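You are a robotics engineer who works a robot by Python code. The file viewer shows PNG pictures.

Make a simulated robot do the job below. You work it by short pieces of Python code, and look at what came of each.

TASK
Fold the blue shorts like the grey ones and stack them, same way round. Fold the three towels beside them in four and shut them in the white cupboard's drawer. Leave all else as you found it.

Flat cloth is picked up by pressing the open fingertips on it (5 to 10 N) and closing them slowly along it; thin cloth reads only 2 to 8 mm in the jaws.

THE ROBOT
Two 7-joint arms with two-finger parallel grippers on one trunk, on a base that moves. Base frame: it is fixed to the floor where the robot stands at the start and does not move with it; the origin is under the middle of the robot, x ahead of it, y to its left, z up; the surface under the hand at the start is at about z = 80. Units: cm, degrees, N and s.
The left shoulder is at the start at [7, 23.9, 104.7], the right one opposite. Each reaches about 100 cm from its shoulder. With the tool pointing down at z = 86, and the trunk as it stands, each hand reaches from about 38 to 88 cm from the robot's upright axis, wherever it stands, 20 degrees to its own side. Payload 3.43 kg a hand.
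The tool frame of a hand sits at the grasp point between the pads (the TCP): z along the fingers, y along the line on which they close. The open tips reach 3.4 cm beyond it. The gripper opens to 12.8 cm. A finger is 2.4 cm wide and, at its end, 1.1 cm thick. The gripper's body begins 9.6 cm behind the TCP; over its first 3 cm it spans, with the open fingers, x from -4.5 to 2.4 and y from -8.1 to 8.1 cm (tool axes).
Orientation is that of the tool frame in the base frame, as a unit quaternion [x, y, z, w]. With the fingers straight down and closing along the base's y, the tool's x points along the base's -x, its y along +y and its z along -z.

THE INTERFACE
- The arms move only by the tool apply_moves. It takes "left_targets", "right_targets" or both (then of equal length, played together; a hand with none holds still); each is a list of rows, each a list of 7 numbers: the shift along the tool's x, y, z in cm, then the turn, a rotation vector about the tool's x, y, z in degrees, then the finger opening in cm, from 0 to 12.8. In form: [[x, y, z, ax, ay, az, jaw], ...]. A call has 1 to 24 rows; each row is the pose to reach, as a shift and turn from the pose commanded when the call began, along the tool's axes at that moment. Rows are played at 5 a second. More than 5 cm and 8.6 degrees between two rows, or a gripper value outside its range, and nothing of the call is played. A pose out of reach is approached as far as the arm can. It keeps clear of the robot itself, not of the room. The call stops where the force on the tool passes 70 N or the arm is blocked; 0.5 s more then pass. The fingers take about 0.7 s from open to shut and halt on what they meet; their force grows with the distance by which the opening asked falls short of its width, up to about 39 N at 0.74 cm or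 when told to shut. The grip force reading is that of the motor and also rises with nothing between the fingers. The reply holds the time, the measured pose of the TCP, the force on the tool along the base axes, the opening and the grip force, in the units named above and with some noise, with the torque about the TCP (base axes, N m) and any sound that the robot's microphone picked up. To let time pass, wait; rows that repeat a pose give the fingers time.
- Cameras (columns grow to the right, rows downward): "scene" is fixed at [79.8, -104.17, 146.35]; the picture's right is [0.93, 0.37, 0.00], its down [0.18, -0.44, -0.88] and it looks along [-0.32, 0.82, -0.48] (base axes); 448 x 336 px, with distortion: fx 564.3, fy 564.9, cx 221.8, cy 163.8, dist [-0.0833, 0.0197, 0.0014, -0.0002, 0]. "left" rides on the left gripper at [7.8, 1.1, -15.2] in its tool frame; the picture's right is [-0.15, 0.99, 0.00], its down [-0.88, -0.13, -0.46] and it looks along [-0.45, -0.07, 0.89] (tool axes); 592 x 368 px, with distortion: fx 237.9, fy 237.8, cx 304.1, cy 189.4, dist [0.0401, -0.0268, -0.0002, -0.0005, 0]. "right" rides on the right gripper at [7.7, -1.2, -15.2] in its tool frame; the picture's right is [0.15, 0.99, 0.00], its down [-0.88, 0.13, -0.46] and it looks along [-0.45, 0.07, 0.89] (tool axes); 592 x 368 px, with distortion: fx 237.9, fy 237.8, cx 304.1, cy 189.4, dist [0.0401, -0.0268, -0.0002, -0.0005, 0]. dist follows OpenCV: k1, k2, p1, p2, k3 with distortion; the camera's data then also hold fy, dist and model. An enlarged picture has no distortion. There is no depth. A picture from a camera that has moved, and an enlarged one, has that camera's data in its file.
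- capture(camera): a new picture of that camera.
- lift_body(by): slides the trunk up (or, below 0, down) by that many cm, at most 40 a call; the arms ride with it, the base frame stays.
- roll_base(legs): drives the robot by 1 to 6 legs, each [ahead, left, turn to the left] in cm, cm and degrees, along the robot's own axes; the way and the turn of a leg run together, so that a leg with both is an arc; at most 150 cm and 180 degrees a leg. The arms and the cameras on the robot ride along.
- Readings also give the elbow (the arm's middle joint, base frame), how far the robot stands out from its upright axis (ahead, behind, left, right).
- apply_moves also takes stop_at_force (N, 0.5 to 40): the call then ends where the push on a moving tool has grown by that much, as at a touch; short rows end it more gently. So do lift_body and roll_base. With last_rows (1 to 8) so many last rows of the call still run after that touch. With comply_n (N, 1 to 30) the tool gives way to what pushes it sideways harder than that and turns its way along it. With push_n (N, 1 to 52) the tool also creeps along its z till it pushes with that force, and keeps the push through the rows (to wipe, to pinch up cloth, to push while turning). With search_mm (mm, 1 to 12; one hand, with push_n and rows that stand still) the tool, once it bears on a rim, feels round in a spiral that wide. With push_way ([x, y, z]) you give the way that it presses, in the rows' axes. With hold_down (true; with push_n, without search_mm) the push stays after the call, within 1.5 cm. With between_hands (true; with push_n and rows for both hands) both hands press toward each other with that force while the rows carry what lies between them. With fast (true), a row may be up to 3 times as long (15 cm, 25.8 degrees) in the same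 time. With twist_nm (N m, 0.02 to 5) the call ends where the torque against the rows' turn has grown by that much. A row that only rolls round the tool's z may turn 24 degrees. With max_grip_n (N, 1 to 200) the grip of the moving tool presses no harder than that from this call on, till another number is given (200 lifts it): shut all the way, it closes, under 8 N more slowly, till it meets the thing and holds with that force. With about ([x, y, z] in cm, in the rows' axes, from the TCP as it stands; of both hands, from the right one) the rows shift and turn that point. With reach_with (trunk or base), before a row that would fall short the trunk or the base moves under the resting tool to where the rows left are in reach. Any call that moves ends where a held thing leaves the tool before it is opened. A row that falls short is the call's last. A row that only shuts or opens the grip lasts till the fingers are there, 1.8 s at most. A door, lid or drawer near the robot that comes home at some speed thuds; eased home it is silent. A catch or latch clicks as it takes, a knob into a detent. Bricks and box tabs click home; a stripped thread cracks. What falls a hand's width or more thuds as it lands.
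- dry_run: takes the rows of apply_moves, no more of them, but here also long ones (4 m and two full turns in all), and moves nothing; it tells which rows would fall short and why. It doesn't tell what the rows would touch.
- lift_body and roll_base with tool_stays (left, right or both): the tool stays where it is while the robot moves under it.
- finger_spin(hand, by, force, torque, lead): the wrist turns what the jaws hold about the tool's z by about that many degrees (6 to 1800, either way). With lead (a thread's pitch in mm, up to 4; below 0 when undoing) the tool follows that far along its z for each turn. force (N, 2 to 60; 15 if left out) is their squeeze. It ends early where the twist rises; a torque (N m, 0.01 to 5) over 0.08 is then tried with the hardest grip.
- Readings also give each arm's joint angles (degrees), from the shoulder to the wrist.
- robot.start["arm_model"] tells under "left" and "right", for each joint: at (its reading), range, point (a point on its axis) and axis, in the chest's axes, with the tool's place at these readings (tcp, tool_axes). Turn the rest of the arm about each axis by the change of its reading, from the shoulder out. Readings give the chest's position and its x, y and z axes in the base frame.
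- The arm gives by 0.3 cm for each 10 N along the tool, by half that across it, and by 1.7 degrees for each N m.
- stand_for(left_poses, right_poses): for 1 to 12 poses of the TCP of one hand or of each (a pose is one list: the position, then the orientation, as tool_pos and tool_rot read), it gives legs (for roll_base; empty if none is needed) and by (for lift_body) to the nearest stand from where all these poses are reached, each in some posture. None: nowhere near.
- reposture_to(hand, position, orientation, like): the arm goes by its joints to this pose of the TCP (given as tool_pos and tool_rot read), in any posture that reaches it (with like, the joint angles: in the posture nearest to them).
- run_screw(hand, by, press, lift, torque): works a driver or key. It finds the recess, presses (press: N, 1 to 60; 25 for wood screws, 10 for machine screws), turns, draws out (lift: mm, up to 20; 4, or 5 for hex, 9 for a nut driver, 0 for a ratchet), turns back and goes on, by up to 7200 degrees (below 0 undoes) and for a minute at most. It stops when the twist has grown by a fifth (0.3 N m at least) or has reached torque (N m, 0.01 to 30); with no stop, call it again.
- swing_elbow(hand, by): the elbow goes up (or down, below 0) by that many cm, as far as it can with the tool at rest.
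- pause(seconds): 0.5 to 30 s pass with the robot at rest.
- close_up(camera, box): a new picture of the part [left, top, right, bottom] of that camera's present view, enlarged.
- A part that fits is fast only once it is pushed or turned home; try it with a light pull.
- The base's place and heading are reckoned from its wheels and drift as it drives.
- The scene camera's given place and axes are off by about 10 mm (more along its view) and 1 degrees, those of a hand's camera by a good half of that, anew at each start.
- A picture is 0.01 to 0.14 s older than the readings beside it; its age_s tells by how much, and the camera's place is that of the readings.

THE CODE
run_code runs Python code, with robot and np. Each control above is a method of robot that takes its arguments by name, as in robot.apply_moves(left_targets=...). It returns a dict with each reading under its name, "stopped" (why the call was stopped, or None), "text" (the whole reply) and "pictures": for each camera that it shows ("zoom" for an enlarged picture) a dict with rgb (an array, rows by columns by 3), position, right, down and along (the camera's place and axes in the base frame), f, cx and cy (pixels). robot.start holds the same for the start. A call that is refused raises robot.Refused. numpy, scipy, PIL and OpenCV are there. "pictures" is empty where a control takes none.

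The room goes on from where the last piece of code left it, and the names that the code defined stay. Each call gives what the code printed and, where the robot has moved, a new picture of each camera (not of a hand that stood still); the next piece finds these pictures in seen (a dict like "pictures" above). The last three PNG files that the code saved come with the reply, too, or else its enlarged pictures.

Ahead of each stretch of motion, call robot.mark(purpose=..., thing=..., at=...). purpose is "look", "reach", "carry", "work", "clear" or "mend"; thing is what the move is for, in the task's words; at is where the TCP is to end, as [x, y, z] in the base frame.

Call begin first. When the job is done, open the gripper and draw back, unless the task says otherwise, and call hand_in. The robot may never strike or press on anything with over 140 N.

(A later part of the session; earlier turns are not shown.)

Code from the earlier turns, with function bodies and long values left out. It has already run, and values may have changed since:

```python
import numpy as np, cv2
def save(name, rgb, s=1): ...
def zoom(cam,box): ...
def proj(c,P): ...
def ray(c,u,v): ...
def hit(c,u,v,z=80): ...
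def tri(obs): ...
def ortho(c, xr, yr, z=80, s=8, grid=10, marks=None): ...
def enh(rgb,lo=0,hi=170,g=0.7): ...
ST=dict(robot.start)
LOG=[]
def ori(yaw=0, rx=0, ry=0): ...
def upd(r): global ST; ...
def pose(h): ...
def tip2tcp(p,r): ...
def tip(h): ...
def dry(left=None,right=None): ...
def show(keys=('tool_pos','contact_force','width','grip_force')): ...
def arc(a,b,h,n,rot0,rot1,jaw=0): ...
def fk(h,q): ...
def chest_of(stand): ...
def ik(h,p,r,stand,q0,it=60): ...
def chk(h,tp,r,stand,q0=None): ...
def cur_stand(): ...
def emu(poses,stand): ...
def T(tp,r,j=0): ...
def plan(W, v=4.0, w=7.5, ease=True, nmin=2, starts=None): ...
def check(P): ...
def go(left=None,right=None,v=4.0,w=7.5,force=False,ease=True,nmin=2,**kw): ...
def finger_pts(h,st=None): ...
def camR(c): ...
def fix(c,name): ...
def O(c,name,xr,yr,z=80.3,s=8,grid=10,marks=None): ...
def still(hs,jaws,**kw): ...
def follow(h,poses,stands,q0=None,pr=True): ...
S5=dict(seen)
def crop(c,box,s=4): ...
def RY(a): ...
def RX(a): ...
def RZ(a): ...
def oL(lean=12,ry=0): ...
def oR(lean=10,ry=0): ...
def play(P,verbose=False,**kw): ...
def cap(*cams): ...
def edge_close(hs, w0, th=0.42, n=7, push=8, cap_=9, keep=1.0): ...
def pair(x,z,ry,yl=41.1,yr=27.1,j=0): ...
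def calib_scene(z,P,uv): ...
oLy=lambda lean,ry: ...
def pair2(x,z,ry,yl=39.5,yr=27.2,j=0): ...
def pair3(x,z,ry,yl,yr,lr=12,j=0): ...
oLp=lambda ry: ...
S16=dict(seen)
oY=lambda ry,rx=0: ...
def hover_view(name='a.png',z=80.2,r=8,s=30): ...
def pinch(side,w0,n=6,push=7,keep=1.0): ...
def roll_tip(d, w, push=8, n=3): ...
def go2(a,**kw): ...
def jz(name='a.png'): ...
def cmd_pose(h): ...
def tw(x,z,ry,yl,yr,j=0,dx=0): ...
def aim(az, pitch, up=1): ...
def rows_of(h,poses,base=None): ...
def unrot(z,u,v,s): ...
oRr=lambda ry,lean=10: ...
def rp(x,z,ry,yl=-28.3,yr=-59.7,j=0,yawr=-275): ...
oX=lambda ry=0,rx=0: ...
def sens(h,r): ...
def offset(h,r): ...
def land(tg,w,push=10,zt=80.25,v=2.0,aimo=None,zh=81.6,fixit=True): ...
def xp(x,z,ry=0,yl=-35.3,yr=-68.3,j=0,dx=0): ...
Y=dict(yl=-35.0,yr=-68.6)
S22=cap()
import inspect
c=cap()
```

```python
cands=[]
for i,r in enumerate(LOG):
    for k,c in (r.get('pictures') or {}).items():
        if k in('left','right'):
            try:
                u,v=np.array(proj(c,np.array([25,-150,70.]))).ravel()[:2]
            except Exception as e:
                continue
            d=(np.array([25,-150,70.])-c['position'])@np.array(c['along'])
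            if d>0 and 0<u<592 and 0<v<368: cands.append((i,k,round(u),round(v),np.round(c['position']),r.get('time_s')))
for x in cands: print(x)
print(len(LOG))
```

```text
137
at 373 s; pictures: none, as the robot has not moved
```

```python
for n in ['S%d'%i for i in range(0,23)]:
    S=globals()[n]
    for k,c in S.items():
        if k in('left','right'):
            P_=np.array([25,-150,70.]); d=P_-np.array(c['position']); al=d@np.array(c['along'])
            print(n,k,np.round(c['position']),np.round(c['along'],2),round(al), (round(304+238*d@np.array(c['right'])/al),round(189+238*d@np.array(c['down'])/al)) if al>0 else None)
```

```text
S0 right [ 46. -33. 118.] [ 0.45  0.06 -0.89] 26 (-721, -314)
S0 left [ 66.  11. 119.] [ 0.45 -0.07 -0.89] 35 (-811, -64)
S1 right [ 41. -59. 118.] [ 0.45  0.07 -0.89] 30 (-402, -200)
S1 left [ 62. -15. 119.] [ 0.45 -0.06 -0.89] 35 (-635, -62)
S2 right [ 26. -41. 105.] [ 0.45  0.07 -0.89] 23 (-802, -123)
S2 left [ 66. -26. 104.] [ 0.57 -0.07 -0.82] 13 (-2156, -514)
S3 right [ 25. -41.  99.] [ 0.45  0.07 -0.89] 18 (-1150, -179)
S3 left [ 66. -26.  98.] [ 0.57 -0.07 -0.82] 8 (-3684, -812)
S4 left [ 66.   1. 106.] [ 0.57 -0.14 -0.81] 27 (-1050, -170)
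S4 right [ 25.  -1. 118.] [ 0.45 -0.02 -0.89] 45 (-441, -54)
S5 right [25. 28. 97.] [ 0.46 -0.7  -0.55] 140 (175, 44)
S5 left [66. 17. 93.] [ 0.55 -0.74 -0.38] 110 (122, -35)
S6 right [ 25.  21. 110.] [ 0.45 -0.06 -0.89] 45 (-548, -76)
S6 left [ 65.  17. 107.] [ 0.57 -0.35 -0.74] 63 (-263, -50)
S7 right [ 74.  -4. 105.] [ 0.06 -0.33 -0.94] 78 (89, 551)
S7 left [ 76.  14. 103.] [-0.07 -0.65 -0.75] 135 (254, 377)
S8 left [ 77.  17. 100.] [-0.07 -0.62 -0.78] 131 (253, 401)
S8 right [ 72.  -5. 101.] [ 0.06 -0.23 -0.97] 60 (34, 689)
S9 right [ 75.  -2. 101.] [ 0.01 -0.41 -0.91] 88 (118, 493)
S10 left [ 32.  52. 143.] [ 0.34 -0.59 -0.73] 171 (284, 369)
S10 right [ 29.  32. 144.] [ 0.53 -0.32 -0.79] 115 (164, 489)
S11 right [ 74.  32. 100.] [ 0.36 -0.32 -0.87] 68 (18, 748)
S11 left [ 53.  47. 108.] [-0.07 -0.53 -0.85] 138 (305, 445)
S12 left [ 55.  64. 111.] [-0.07 -0.45 -0.89] 135 (306, 494)
S12 right [ 74.  32. 100.] [ 0.36 -0.33 -0.87] 68 (18, 748)
S13 left [ 70.  44. 103.] [ 0.6  -0.13 -0.79] 24 (-1628, -160)
S14 left [ 45.  45. 118.] [ 0.79 -0.22 -0.57] 54 (-541, 5)
S14 right [ 48.  31. 121.] [ 0.63 -0.2  -0.75] 61 (14, 829)
S15 right [ 31.  30. 113.] [ 0.46 -0.31 -0.83] 89 (170, 601)
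S15 left [ 27.  47. 111.] [ 0.71 -0.22 -0.67] 70 (-338, 117)
S16 right [ 49. -63. 117.] [ 0.27 -0.28 -0.92] 61 (12, 320)
S16 left [ 44. -44. 115.] [ 0.57 -0.07 -0.82] 34 (-460, 1)
S17 left [ 15. -45. 109.] [ 0.73 -0.07 -0.68] 41 (-302, 139)
S17 right [ 17. -78. 109.] [ 0.72  0.06 -0.69] 28 (-295, -84)
S18 right [ 52. -70. 116.] [ 0.48  0.57 -0.66] -28 None
S18 left [ 52. -18. 117.] [ 0.45 -0.57 -0.69] 95 (226, 443)
S19 left [ 47. -41. 112.] [ 0.45 -0.07 -0.89] 34 (-465, 19)
S19 right [ 48. -64. 114.] [ 0.45  0.07 -0.89] 23 (-555, -355)
S20 left [ 60. -29. 110.] [-0.07 -0.45 -0.89] 92 (262, 428)
S20 right [ 58. -60. 110.] [ 0.07 -0.45 -0.89] 73 (155, 373)
S21 left [ 37. -27.  97.] [ 0.5  -0.45 -0.74] 70 (277, 547)
S21 right [ 35. -61.  96.] [ 0.6  -0.45 -0.66] 51 (133, 514)
S22 left [ 58. -33. 113.] [-0.07 -0.45 -0.89] 93 (264, 414)
S22 right [ 51. -56. 113.] [ 0.07 -0.45 -0.89] 78 (184, 372)
at 373 s; pictures: none, as the robot has not moved
```

```python
save('a.png',S5['right']['rgb'],2); save('b.png',S5['left']['rgb'],2); save('c.png',S16['right']['rgb'],2)
```

```text
at 373 s; pictures: a.png, b.png, c.png
```

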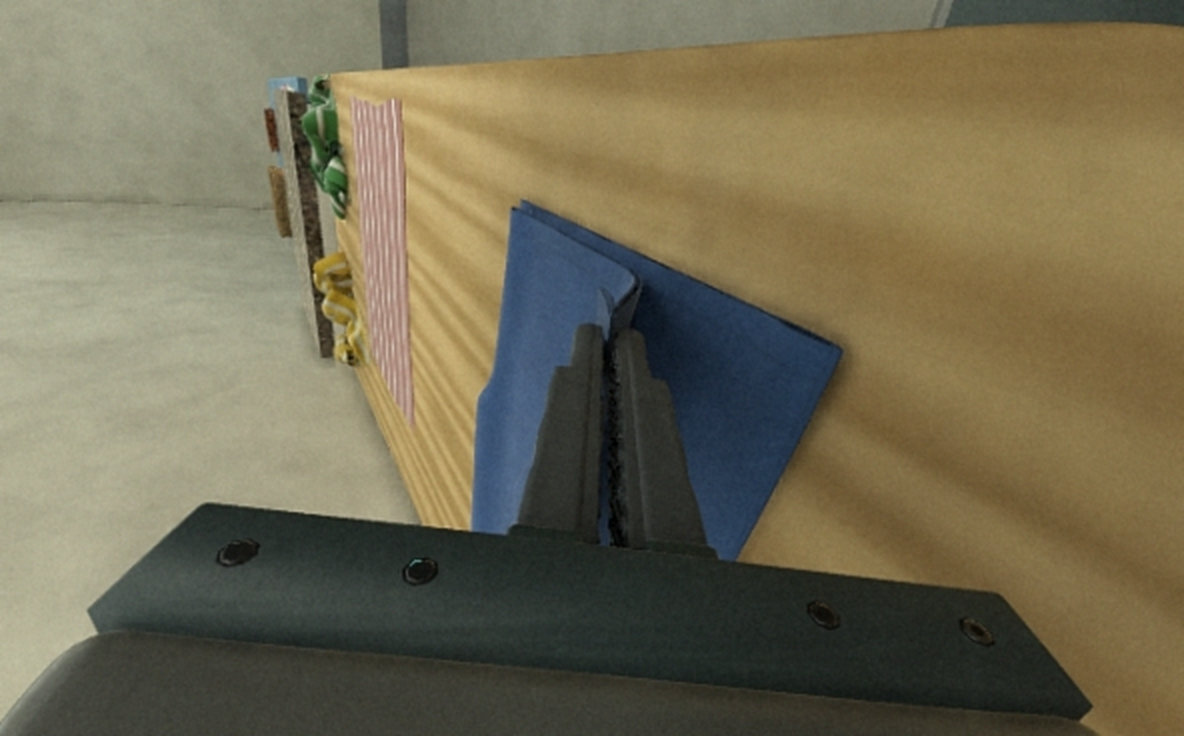

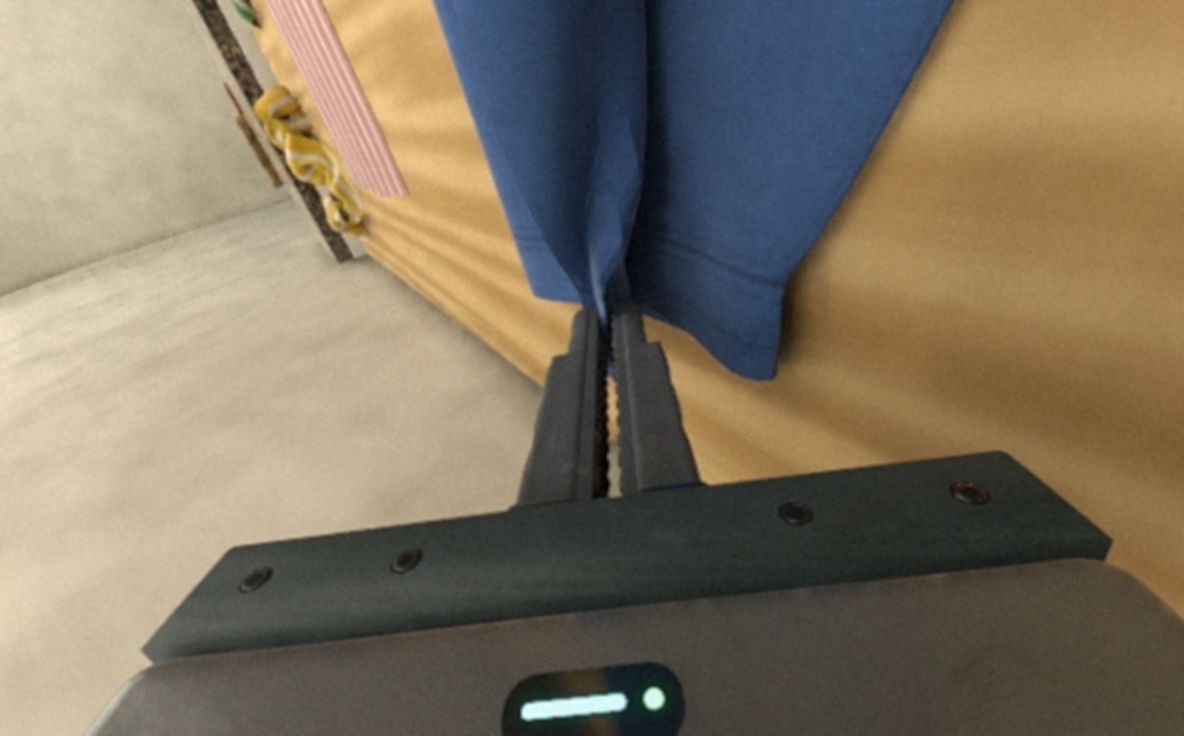

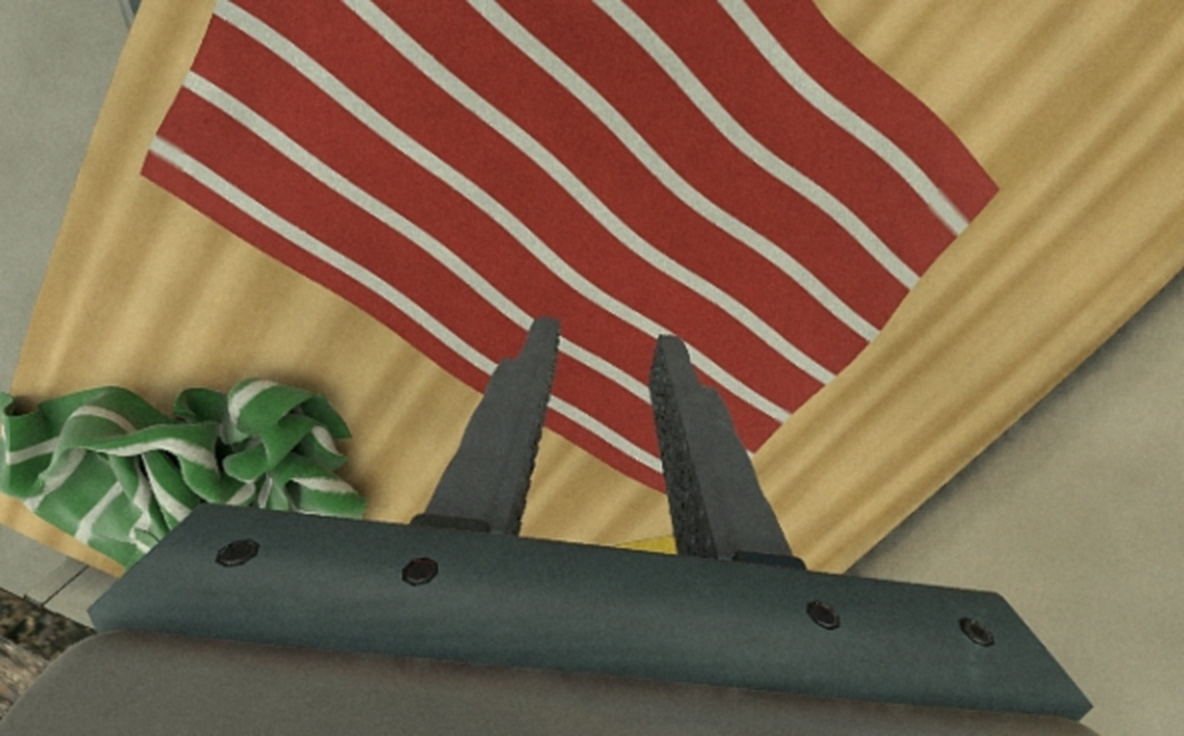

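```python
print(ST['left_joint angles'],ST['right_joint angles'],ST['stands out'])
W={'left':[([48,-28,104],oX(),5.4)],'right':[([45,-85,104],aim(-50,20),5.4)]}
P=plan(W); print(len(P['left']),check(P))
for az in(-30,-50,-70):
  for up in (1,-1):
    P=plan({'right':[([45,-85,104],aim(az,20,up),5.4)]}); print(az,up,len(P['right']),check(P))
print(np.round(oX().as_matrix(),2)); print(np.round(aim(-90,90).as_matrix(),2))
```

```text
[88.1, 22.7, -84.9, 92.6, 88.3, -94.5, -20.5] [87.5, 36.3, -84.2, 108.0, -90.9, 94.4, -18.4] [69.0, 30.0, 44.0, 54.0]
DRY: right hand would fall short: row 10, 11, 12, 13, 14, 15, 16, 17, 18, 19, 20, 21, 22 (row 10: joint 4 at its end (1 is at the shoulder); short by 0.3 cm and 2.0 degrees; the last pose is in reach with the trunk moved by 10.0 cm; with reach_with the robot looks for a place from which the rows are in reach) of 22
22 False
DRY: right hand would fall short: row 10, 11, 12, 13, 14, 15, 16, 17, 18, 19, 20 (row 10: joint 4 at its end (1 is at the shoulder); short by 0.9 cm and 5.0 degrees; the last pose is in reach with the trunk moved by 20.0 cm; with reach_with the robot looks for a place from which the rows are in reach) of 20
-30 1 20 False
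DRY: right hand would fall short: row 10, 11, 12, 13, 14 (row 10: joint 4 at its end (1 is at the shoulder); short by 1.4 cm and 5.0 degrees; the last pose is in reach with the trunk moved by 20.0 cm; with reach_with the robot looks for a place from which the rows are in reach) of 14
-30 -1 14 False
DRY: right hand would fall short: row 10, 11, 12, 13, 14, 15, 16, 17, 18, 19, 20, 21, 22 (row 10: joint 4 at its end (1 is at the shoulder); short by 0.3 cm and 2.0 degrees; the last pose is in reach with the trunk moved by 10.0 cm; with reach_with the robot looks for a place from which the rows are in reach) of 22
-50 1 22 False
DRY: right hand would fall short: row 12, 13 (row 12: joint 4 at its end (1 is at the shoulder); short by 1.4 cm and 5.0 degrees; the last pose is in reach with the trunk moved by 10.0 cm; with reach_with the robot looks for a place from which the rows are in reach) of 13
-50 -1 13 False
DRY: right hand would fall short: row 12, 13, 14, 15, 16, 17, 18 (row 12: joint 4 at its end (1 is at the shoulder); short by 0.6 cm and 4.0 degrees; another posture of the arm reaches the last pose; with reach_with the robot looks for a place from which the rows are in reach) of 24
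-70 1 24 False
-70 -1 12 True
[[-0.  1.  0.]
 [ 1.  0.  0.]
 [ 0.  0. -1.]]
[[ 0. -1. -0.]
 [-1.  0. -0.]
 [ 0.  0. -1.]]
at 373 s; pictures: scene
```

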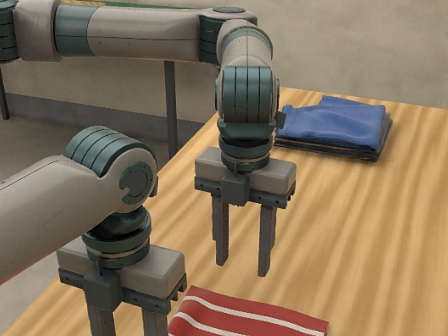

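```python
robot.mark(purpose='reach',thing="the white cupboard's drawer",at=[10,-90,104])
go(left=[([52,-34,101],oX(),5.4)],right=[([52,-82,101],ori(-90,-38,-8),5.4)])
r=upd(robot.roll_base(legs=[[-38,0,0]])); show()
c=cap('right','left'); S23=c
save('a.png',c['right']['rgb'],2); save('b.png',c['left']['rgb'],2)
```

```text
left tool_pos=[14.52, -34.0, 104.46] contact_force=[-0.1, -0.8, 0.5] width=5.36 grip_force=0.1 tip [ 14.5 -34.  101.1]
right tool_pos=[14.19, -79.87, 103.84] contact_force=[-0.2, -0.3, -0.4] width=5.36 grip_force=0.1 tip [ 14.6 -82.  101.2]
t 377.9 stopped None base [-43.41, -48.78, 0.4] chest [-42.8, -48.48, 119.91]
at 378 s; pictures: scene, right, left, a.png, b.png
```

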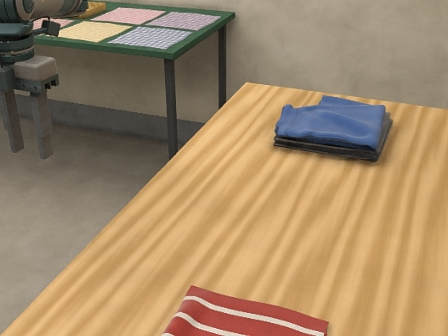

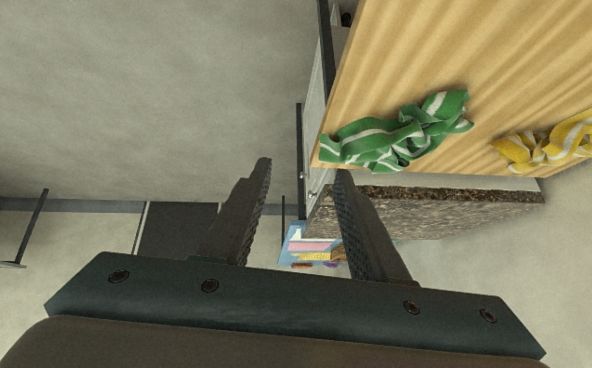

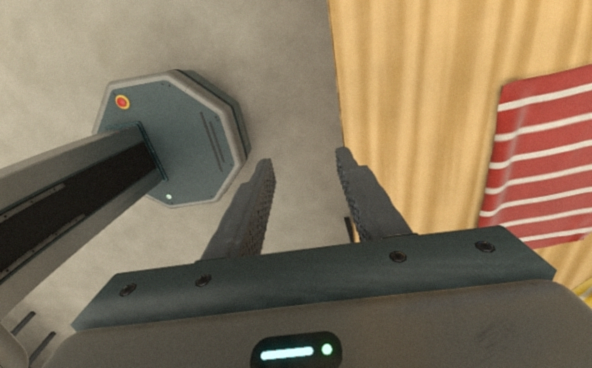

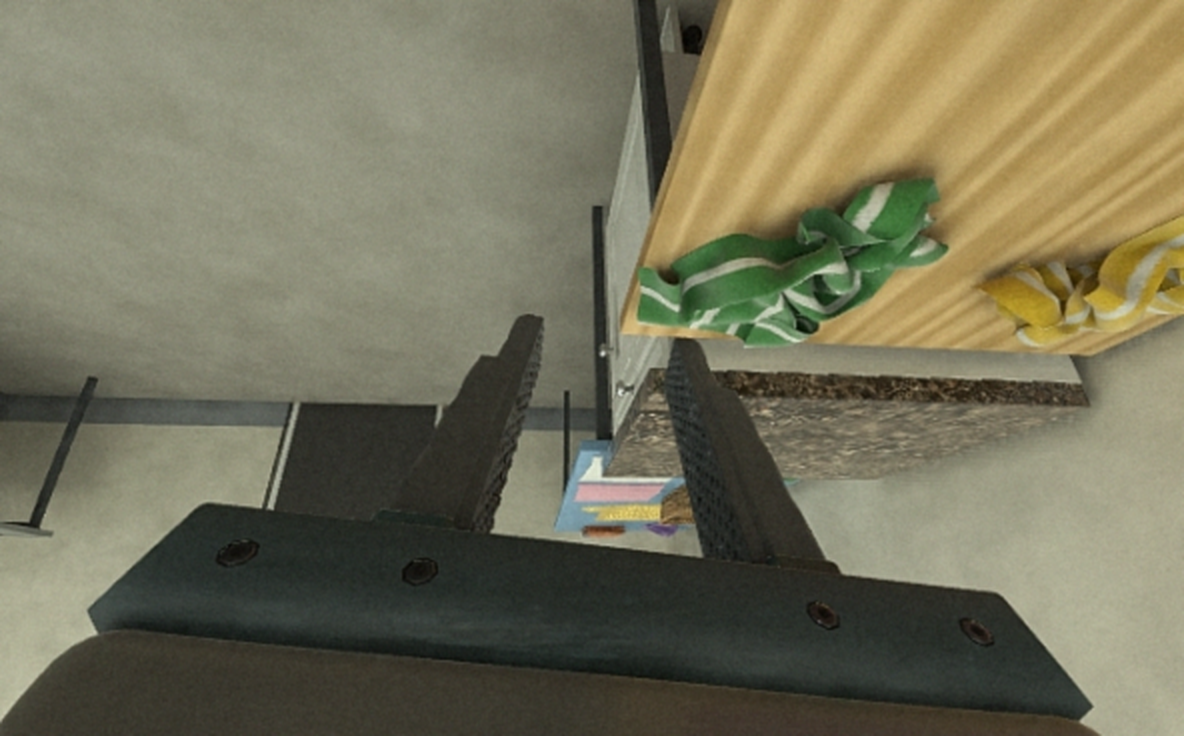

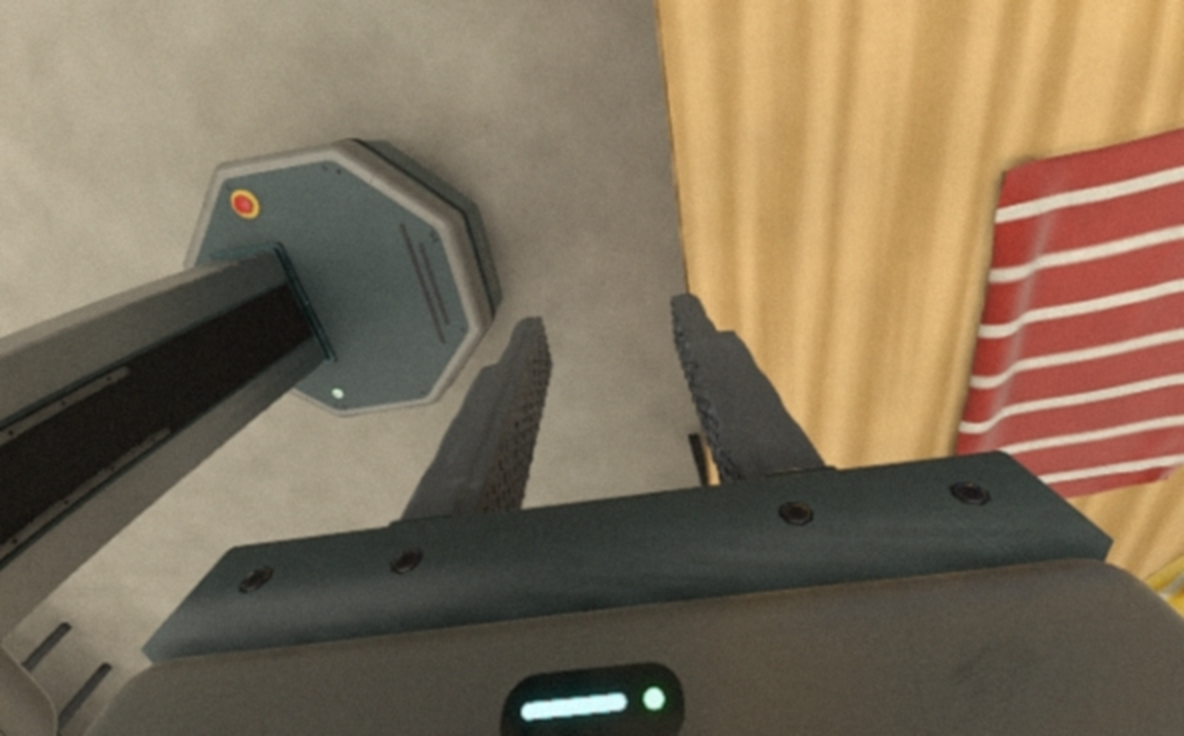

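```python
zc=zoom('right',[270,130,400,260]); save('a.png',zc['rgb'][::-1,::-1].copy(),2)
c=fix(S23['right'],'right')
for z in (84,86,88,90):
    print(z,[hit(c,u/2,v/2,z).round(1) for u,v in [(648,395),(1089,405),(607,474)]])
print('table corner',hit(c,622/2,332/2,80.05),hit(c,1090/2,354/2,80.05))
print('floor',hit(c,600/2,207/2,0),hit(c,93/2,378/2,0),hit(c,640/2,70/2,10),hit(c,608/2,225/2,10))
save('b.png',O(S23['right'],'right',(15,95),(-125,-70),z=81,s=14,grid=5))
ZC23=zc
```

```text
84 [array([  29.1, -127.8,   84. ]), array([ 103.8, -124.8,   84. ]), array([  31.7, -179.7,   84. ])]
86 [array([  27.8, -123. ,   86. ]), array([  96.7, -120.2,   86. ]), array([  30.1, -170.9,   86. ])]
88 [array([  26.4, -118.2,   88. ]), array([  89.7, -115.6,   88. ]), array([  28.6, -162.1,   88. ])]
90 [array([  25.1, -113.3,   90. ]), array([  82.7, -111. ,   90. ]), array([  27.1, -153.3,   90. ])]
table corner [  23.12651055 -116.6236312    80.05      ] [  93.29731458 -115.03898304   80.05      ]
floor [ 3.15185033e+01 -1.78035085e+02 -1.42108547e-14] [-2.12342469e+02 -3.36129063e+02 -1.42108547e-14] [  32.13208027 -128.16909805   10.        ] [  33.19208792 -174.60207295   10.        ]
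at 378 s; pictures: a.png, b.png
```

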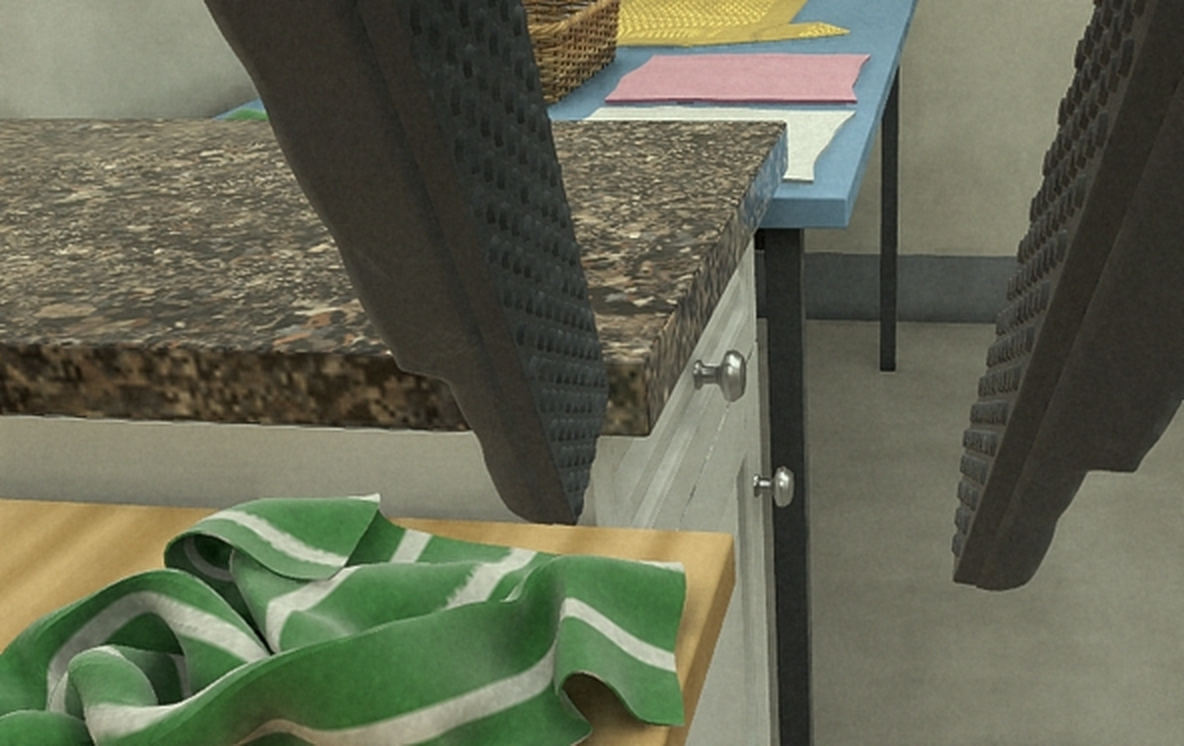

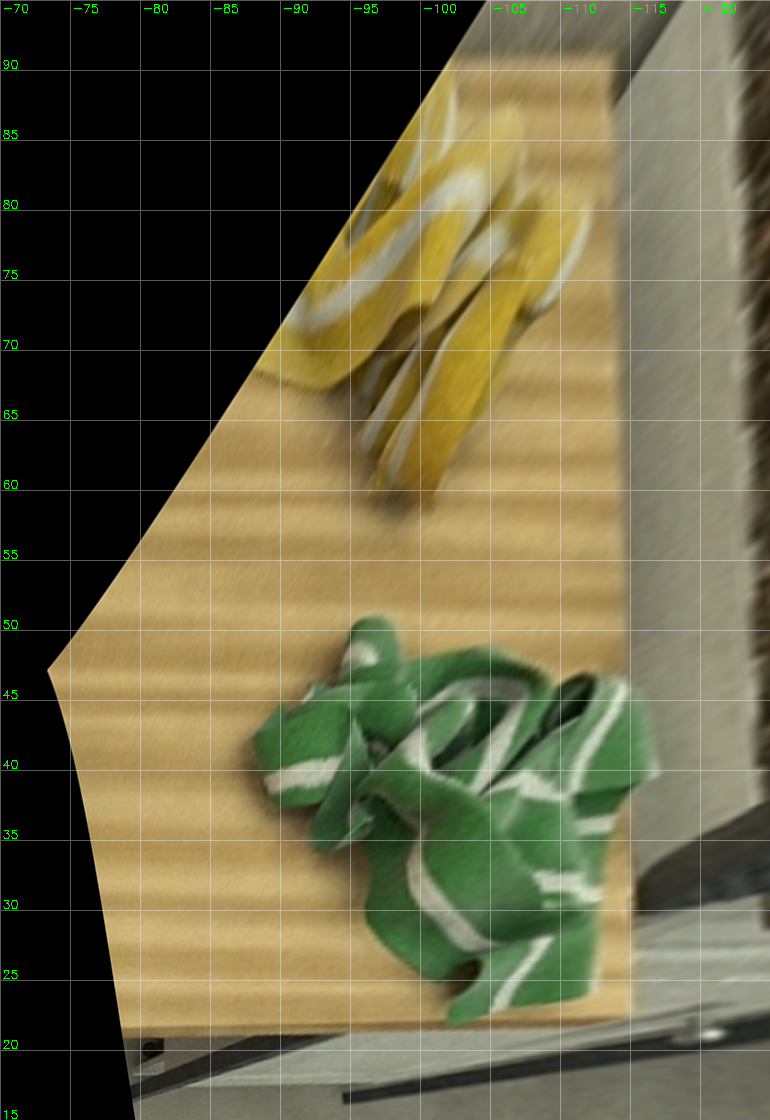

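```python
robot.mark(purpose='reach',thing="the white cupboard's drawer",at=[10,-147,80])
r=upd(robot.roll_base(legs=[[-4,-72,0]])); show()
c=cap('right','left'); S24=c
save('a.png',c['right']['rgb'],2); save('b.png',c['left']['rgb'],2)
```

```text
left tool_pos=[10.98, -105.51, 104.35] contact_force=[-0.4, -0.6, 1.1] width=5.36 grip_force=0.1 tip [  11.  -105.5  101. ]
right tool_pos=[10.86, -151.37, 103.83] contact_force=[-0.5, -0.2, -0.2] width=5.36 grip_force=0.1 tip [  11.3 -153.5  101.2]
t 382.0 stopped None base [-47.02, -120.35, 0.3] chest [-46.26, -120.23, 119.9]
at 382 s; pictures: scene, right, left, a.png, b.png
```

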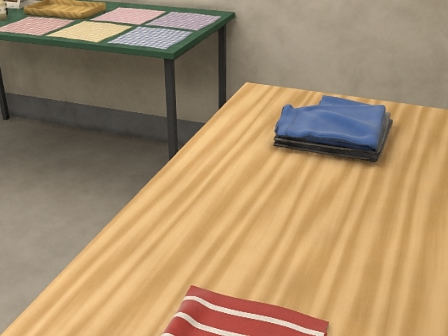

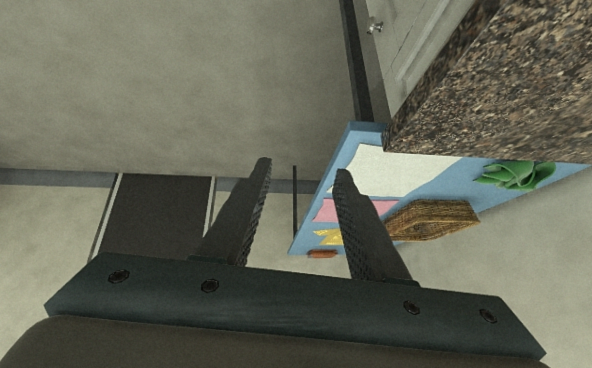

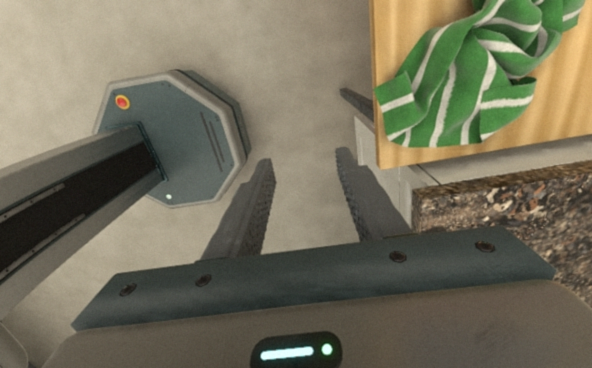

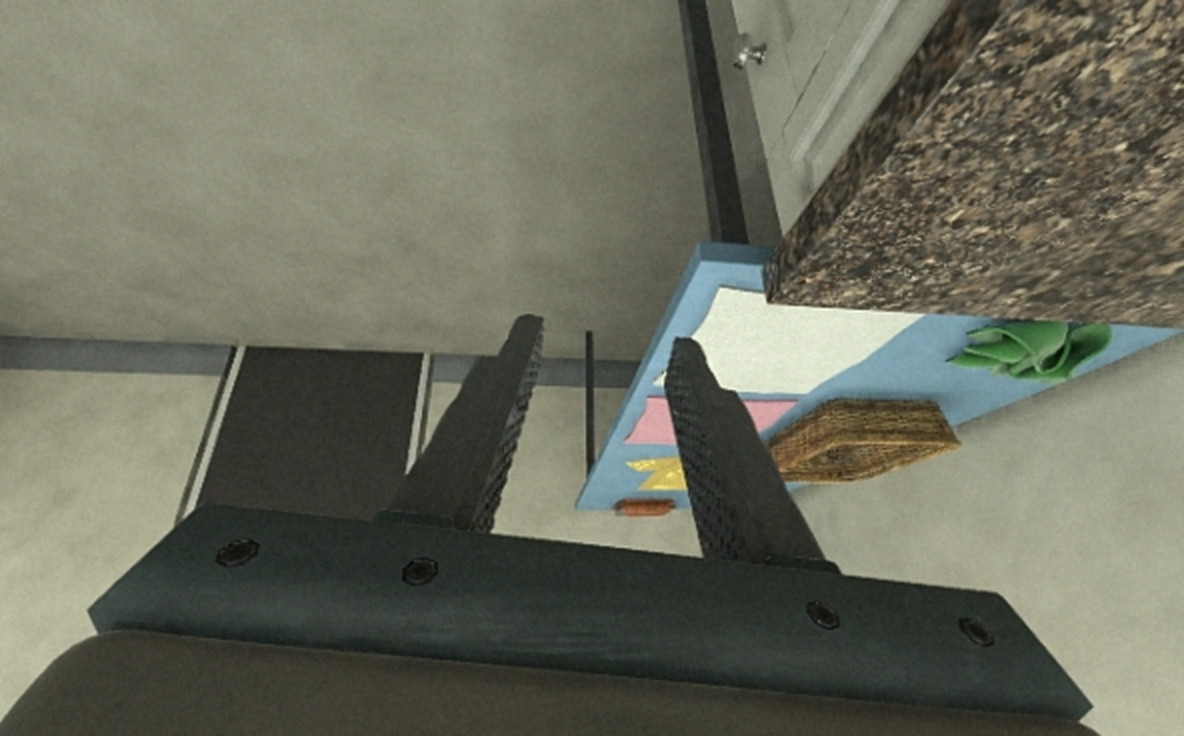

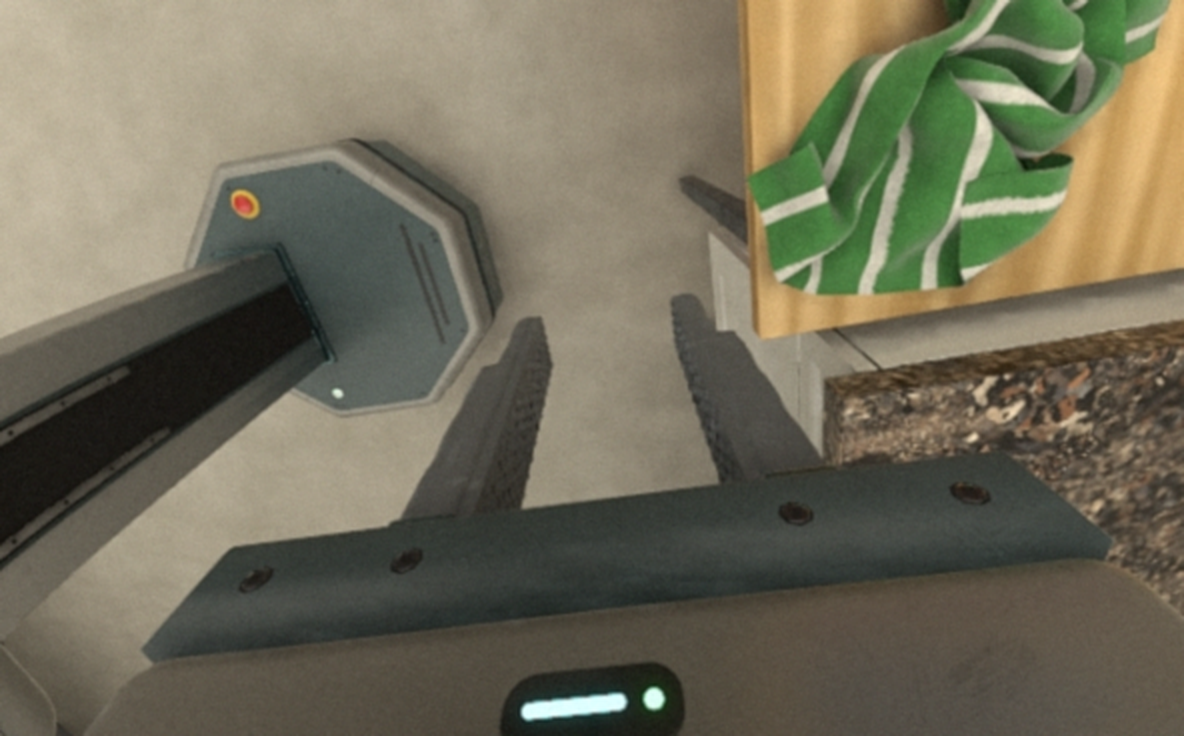

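```python
ZG24=zoom('left',[360,0,592,170]); save('a.png',ZG24['rgb'],2)
a=fix(S23['right'],'right'); b=fix(S24['right'],'right'); l=fix(S24['left'],'left'); z=fix(ZC23,'right')
H,W_=ZC23['rgb'].shape[:2]
def zz(u,v): return (W_-1-u/2,H-1-v/2)
print('far top corner',tri([(z,*zz(787,122)),(b,770/2,303/2)]))
print('near top corner',tri([(z,*zz(645,363)),(l,838/2,400/2)]))
print('door knob',tri([(z,*zz(783,486)),(b,742/2,50/2)]))
print('table corner',tri([(z,*zz(733,535)),(l,762/2,338/2)]))
from numpy import array
for x in(27,28,29): 
    o,d=ray(z,*zz(735,375)) if isinstance(ray(z,*zz(735,375)),tuple) else (z['position'],ray(z,*zz(735,375)))
    print(o+d*(x-o[0])/d[0])
print(ST['right_joint angles'])
```

```text
far top corner (array([  28.59889203, -168.45551312,   87.35671695]), [0.32, 0.32])
near top corner (array([  27.00281537, -119.08878113,   87.2779996 ]), [0.03, 0.03])
door knob (array([  29.28466834, -166.01117314,   56.91494399]), [0.29, 0.29])
table corner (array([  22.8776497 , -116.05473717,   80.56606462]), [0.16, 0.16])
[  27.         -138.38996717   78.62471021]
[  28.         -143.17858064   76.57645127]
[  29.         -147.96719412   74.52819233]
[113.5, 35.3, -118.0, 114.6, -96.4, 104.8, -16.9]
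at 382 s; pictures: a.png
```

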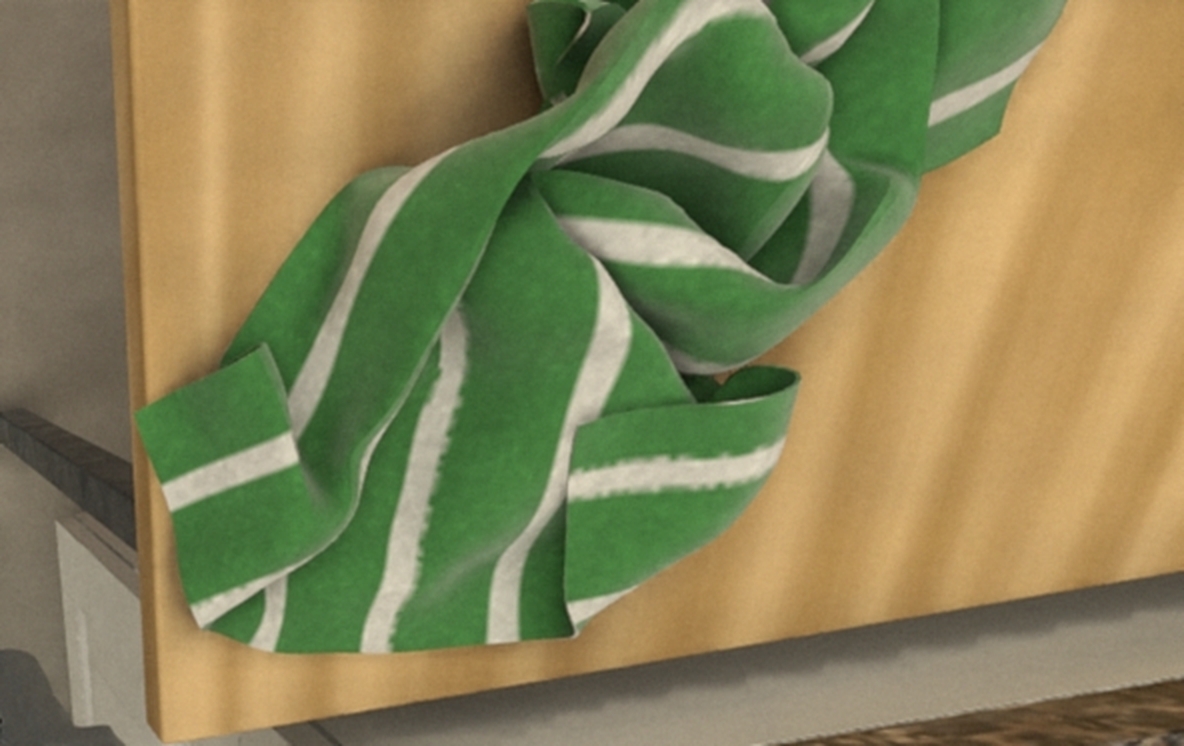

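```python
for name,Rr in [('oX-90',oX(-90)),('oX-75',oX(-75)),('oX-60',oX(-60)),('oY-90',oY(-90)),('oY-70',oY(-70)),('up20',aim(0,20,1)),('up0',aim(0,0,1)),('up35',aim(0,35,1))]:
    print('==',name)
    P=plan({'right':[([17,-143.8,77],Rr,6),([29,-143.8,76.3],Rr,6),([-8,-143.8,76.3],Rr,6)]}); print(len(P['right']),check(P))
```

```text
== oX-90
DRY: right hand would fall short: row 8, 9, 10, 11, 12, 13, 14, 15, 16, 17, 18, 19, 20, 21, 22, 23, 24 (row 8: joint 3, 5 at its end (1 is at the shoulder); short by 2.0 cm and 7.0 degrees; another posture of the arm reaches the last pose; with reach_with the robot looks for a place from which the rows are in reach) of 24
44 False
== oX-75
DRY: right hand would fall short: row 8, 9, 10, 11, 12, 13, 14, 15, 16, 17, 18, 19, 20, 21, 22, 23, 24 (row 8: joint 3, 5 at its end (1 is at the shoulder); short by 1.1 cm and 4.0 degrees; another posture of the arm reaches the last pose; with reach_with the robot looks for a place from which the rows are in reach) of 24
41 False
== oX-60
DRY: right hand would fall short: row 9, 10, 11, 12, 13, 14, 15, 16, 17, 18, 19, 20, 21, 22, 23, 24 (row 9: joint 3, 5 at its end (1 is at the shoulder); short by 2.1 cm and 9.0 degrees; another posture of the arm reaches the last pose; with reach_with the robot looks for a place from which the rows are in reach) of 24
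38 False
== oY-90
DRY: right hand would fall short: row 9, 10, 11, 12, 13, 14, 15, 16, 17, 18, 19, 20, 21, 22, 23, 24 (row 9: joint 3, 5, 6 at its end (1 is at the shoulder); short by 1.9 cm and 9.0 degrees; another posture of the arm reaches the last pose; with reach_with the robot looks for a place from which the rows are in reach) of 24
46 False
== oY-70
DRY: right hand would fall short: row 9, 10, 11, 12, 13, 14, 15, 16, 17, 18, 19, 20, 21, 22, 23, 24 (row 9: joint 3, 5 at its end (1 is at the shoulder); short by 0.5 cm and 3.0 degrees; another posture of the arm reaches the last pose; with reach_with the robot looks for a place from which the rows are in reach) of 24
44 False
== up20
DRY: right hand would fall short: row 11, 12, 13, 14, 15, 16, 17, 18, 19, 20, 21, 22, 23, 24 (row 11: joint 5 at its end (1 is at the shoulder); short by 2.3 cm and 13.0 degrees; another posture of the arm reaches the last pose; with reach_with the robot looks for a place from which the rows are in reach) of 24
53 False
== up0
DRY: right hand would fall short: row 9, 10, 11, 12, 13, 14, 15, 16, 17, 18, 19, 20, 21, 22, 23, 24 (row 9: joint 5 at its end (1 is at the shoulder); short by 1.4 cm and 7.0 degrees; another posture of the arm reaches the last pose; with reach_with the robot looks for a place from which the rows are in reach) of 24
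56 False
== up35
DRY: right hand would fall short: row 12, 13, 14, 15, 16, 17, 18, 19, 20, 21, 22, 23, 24 (row 12: joint 5 at its end (1 is at the shoulder); short by 0.8 cm and 6.0 degrees; the last pose is in reach with the trunk moved by 5.0 cm; with reach_with the robot looks for a place from which the rows are in reach) of 24
51 False
at 382 s; pictures: scene
```

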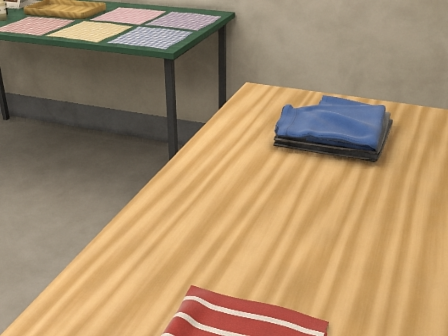

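```python
print(cur_stand())
print([j['range'] for j in robot.start['arm_model']['right']['joints']] if 'joints' in robot.start['arm_model']['right'] else robot.start['arm_model']['right'])
for name,Rr in [('oY-45',oY(-45)),('oY-40',oY(-40)),('up45',aim(0,45,1)),('up50',aim(0,50,1))]:
    print('==',name)
    P=plan({'right':[([20,-143.8,85],Rr,6),([29,-143.8,76.3],Rr,6),([-8,-143.8,76.3],Rr,6)]}); print(len(P['right']),check(P))
```

```text
(-47.02, -120.35, 0.3, 119.9)
{'at': [126.41, 53.06, -104.72, 106.61, -65.43, 98.2, -127.44], 'range': [[-66.0, 170.0], [-23.0, 147.0], [-147.0, 147.0], [2.0, 144.0], [-164.0, 164.0], [-115.0, 115.0], [-172.0, 172.0]], 'point': [[6.54, -16.21, 0.08], [6.54, -23.82, 0.09], [12.73, -34.09, 4.72], [29.71, -56.15, 16.35], [38.42, -49.64, 19.26], [52.2, -31.66, 22.54], [52.23, -31.68, 17.04]], 'axis': [[0.0, -1.0, 0.0011], [0.5971, -0.0009, -0.8021], [0.4821, -0.7988, 0.3598], [-0.4146, 0.1538, 0.8969], [0.6018, 0.7856, 0.1435], [-0.7931, 0.609, -0.0075], [0.0065, -0.0039, -1.0]], 'slides': [False, False, False, False, False, False, False], 'tcp': [52.35, -31.75, -1.06], 'tool_axes': [[-1.0, 0.0014, -0.0065], [0.0014, 1.0, -0.0039], [0.0065, -0.0039, -1.0]]}
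== oY-45
DRY: right hand would fall short: row 20, 21, 22, 23, 24 (row 20: joint 5 at its end (1 is at the shoulder); short by 3.6 cm and 0.0 degrees; the last pose is in reach with the trunk moved by 5.0 cm; with reach_with the robot looks for a place from which the rows are in reach) of 24
41 False
== oY-40
DRY: right hand would fall short: row 22, 23, 24 (row 22: joint 5 at its end (1 is at the shoulder); short by 8.0 cm and 0.0 degrees; the last pose is in reach with the trunk moved by 5.0 cm; with reach_with the robot looks for a place from which the rows are in reach) of 24
41 False
== up45
DRY: right hand would fall short: row 20, 21, 22, 23, 24 (row 20: joint 5 at its end (1 is at the shoulder); short by 0.8 cm and 0.0 degrees; the last pose is in reach with the trunk moved by 5.0 cm; with reach_with the robot looks for a place from which the rows are in reach) of 24
47 False
== up50
DRY: right hand would fall short: row 22, 23, 24 (row 22: joint 5 at its end (1 is at the shoulder); short by 2.6 cm and 1.0 degrees; the last pose is in reach with the trunk moved by 5.0 cm; with reach_with the robot looks for a place from which the rows are in reach) of 24
46 False
at 382 s; pictures: scene
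```

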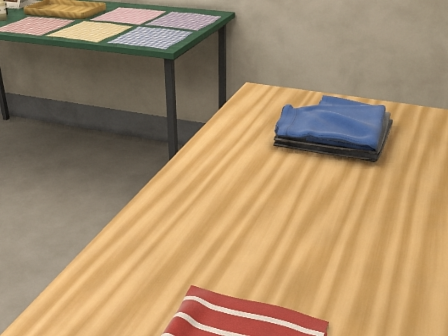

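```python
robot.mark(purpose='reach',thing="the white cupboard's drawer knob",at=[18,-143.8,87])
upd(robot.lift_body(by=-10))
Rk=aim(0,45,1)
P=plan({'right':[([20,-143.8,85],Rk,6),([29,-143.8,76.3],Rk,6),([-8,-143.8,76.3],Rk,6)]}); print(check(P))
go(right=[([20,-143.8,85],Rk,6)]); show()
c=cap('right'); S25=c; save('a.png',c['right']['rgb'],2)
ZK=zoom('right',[224,110,384,210]); save('b.png',ZK['rgb'],2)
```

```text
DRY: right hand would fall short: row 22, 23, 24 (row 22: joint 4, 5 at its end (1 is at the shoulder); short by 0.3 cm and 0.0 degrees; the last pose is in reach with the trunk moved by 15.0 cm; with reach_with the robot looks for a place from which the rows are in reach) of 24
False
left tool_pos=[10.94, -105.65, 94.41] contact_force=[-0.2, -0.8, 1.7] width=5.36 grip_force=0.1 tip [  10.9 -105.6   91. ]
right tool_pos=[17.56, -143.74, 87.34] contact_force=[-0.7, -0.2, 0.1] width=5.95 grip_force=0.1 tip [  20.  -143.7   84.9]
t 388.1 stopped None base [-47.03, -120.38, 0.3] chest [-46.36, -120.39, 109.66]
at 388 s; pictures: scene, right, left, a.png, b.png
```

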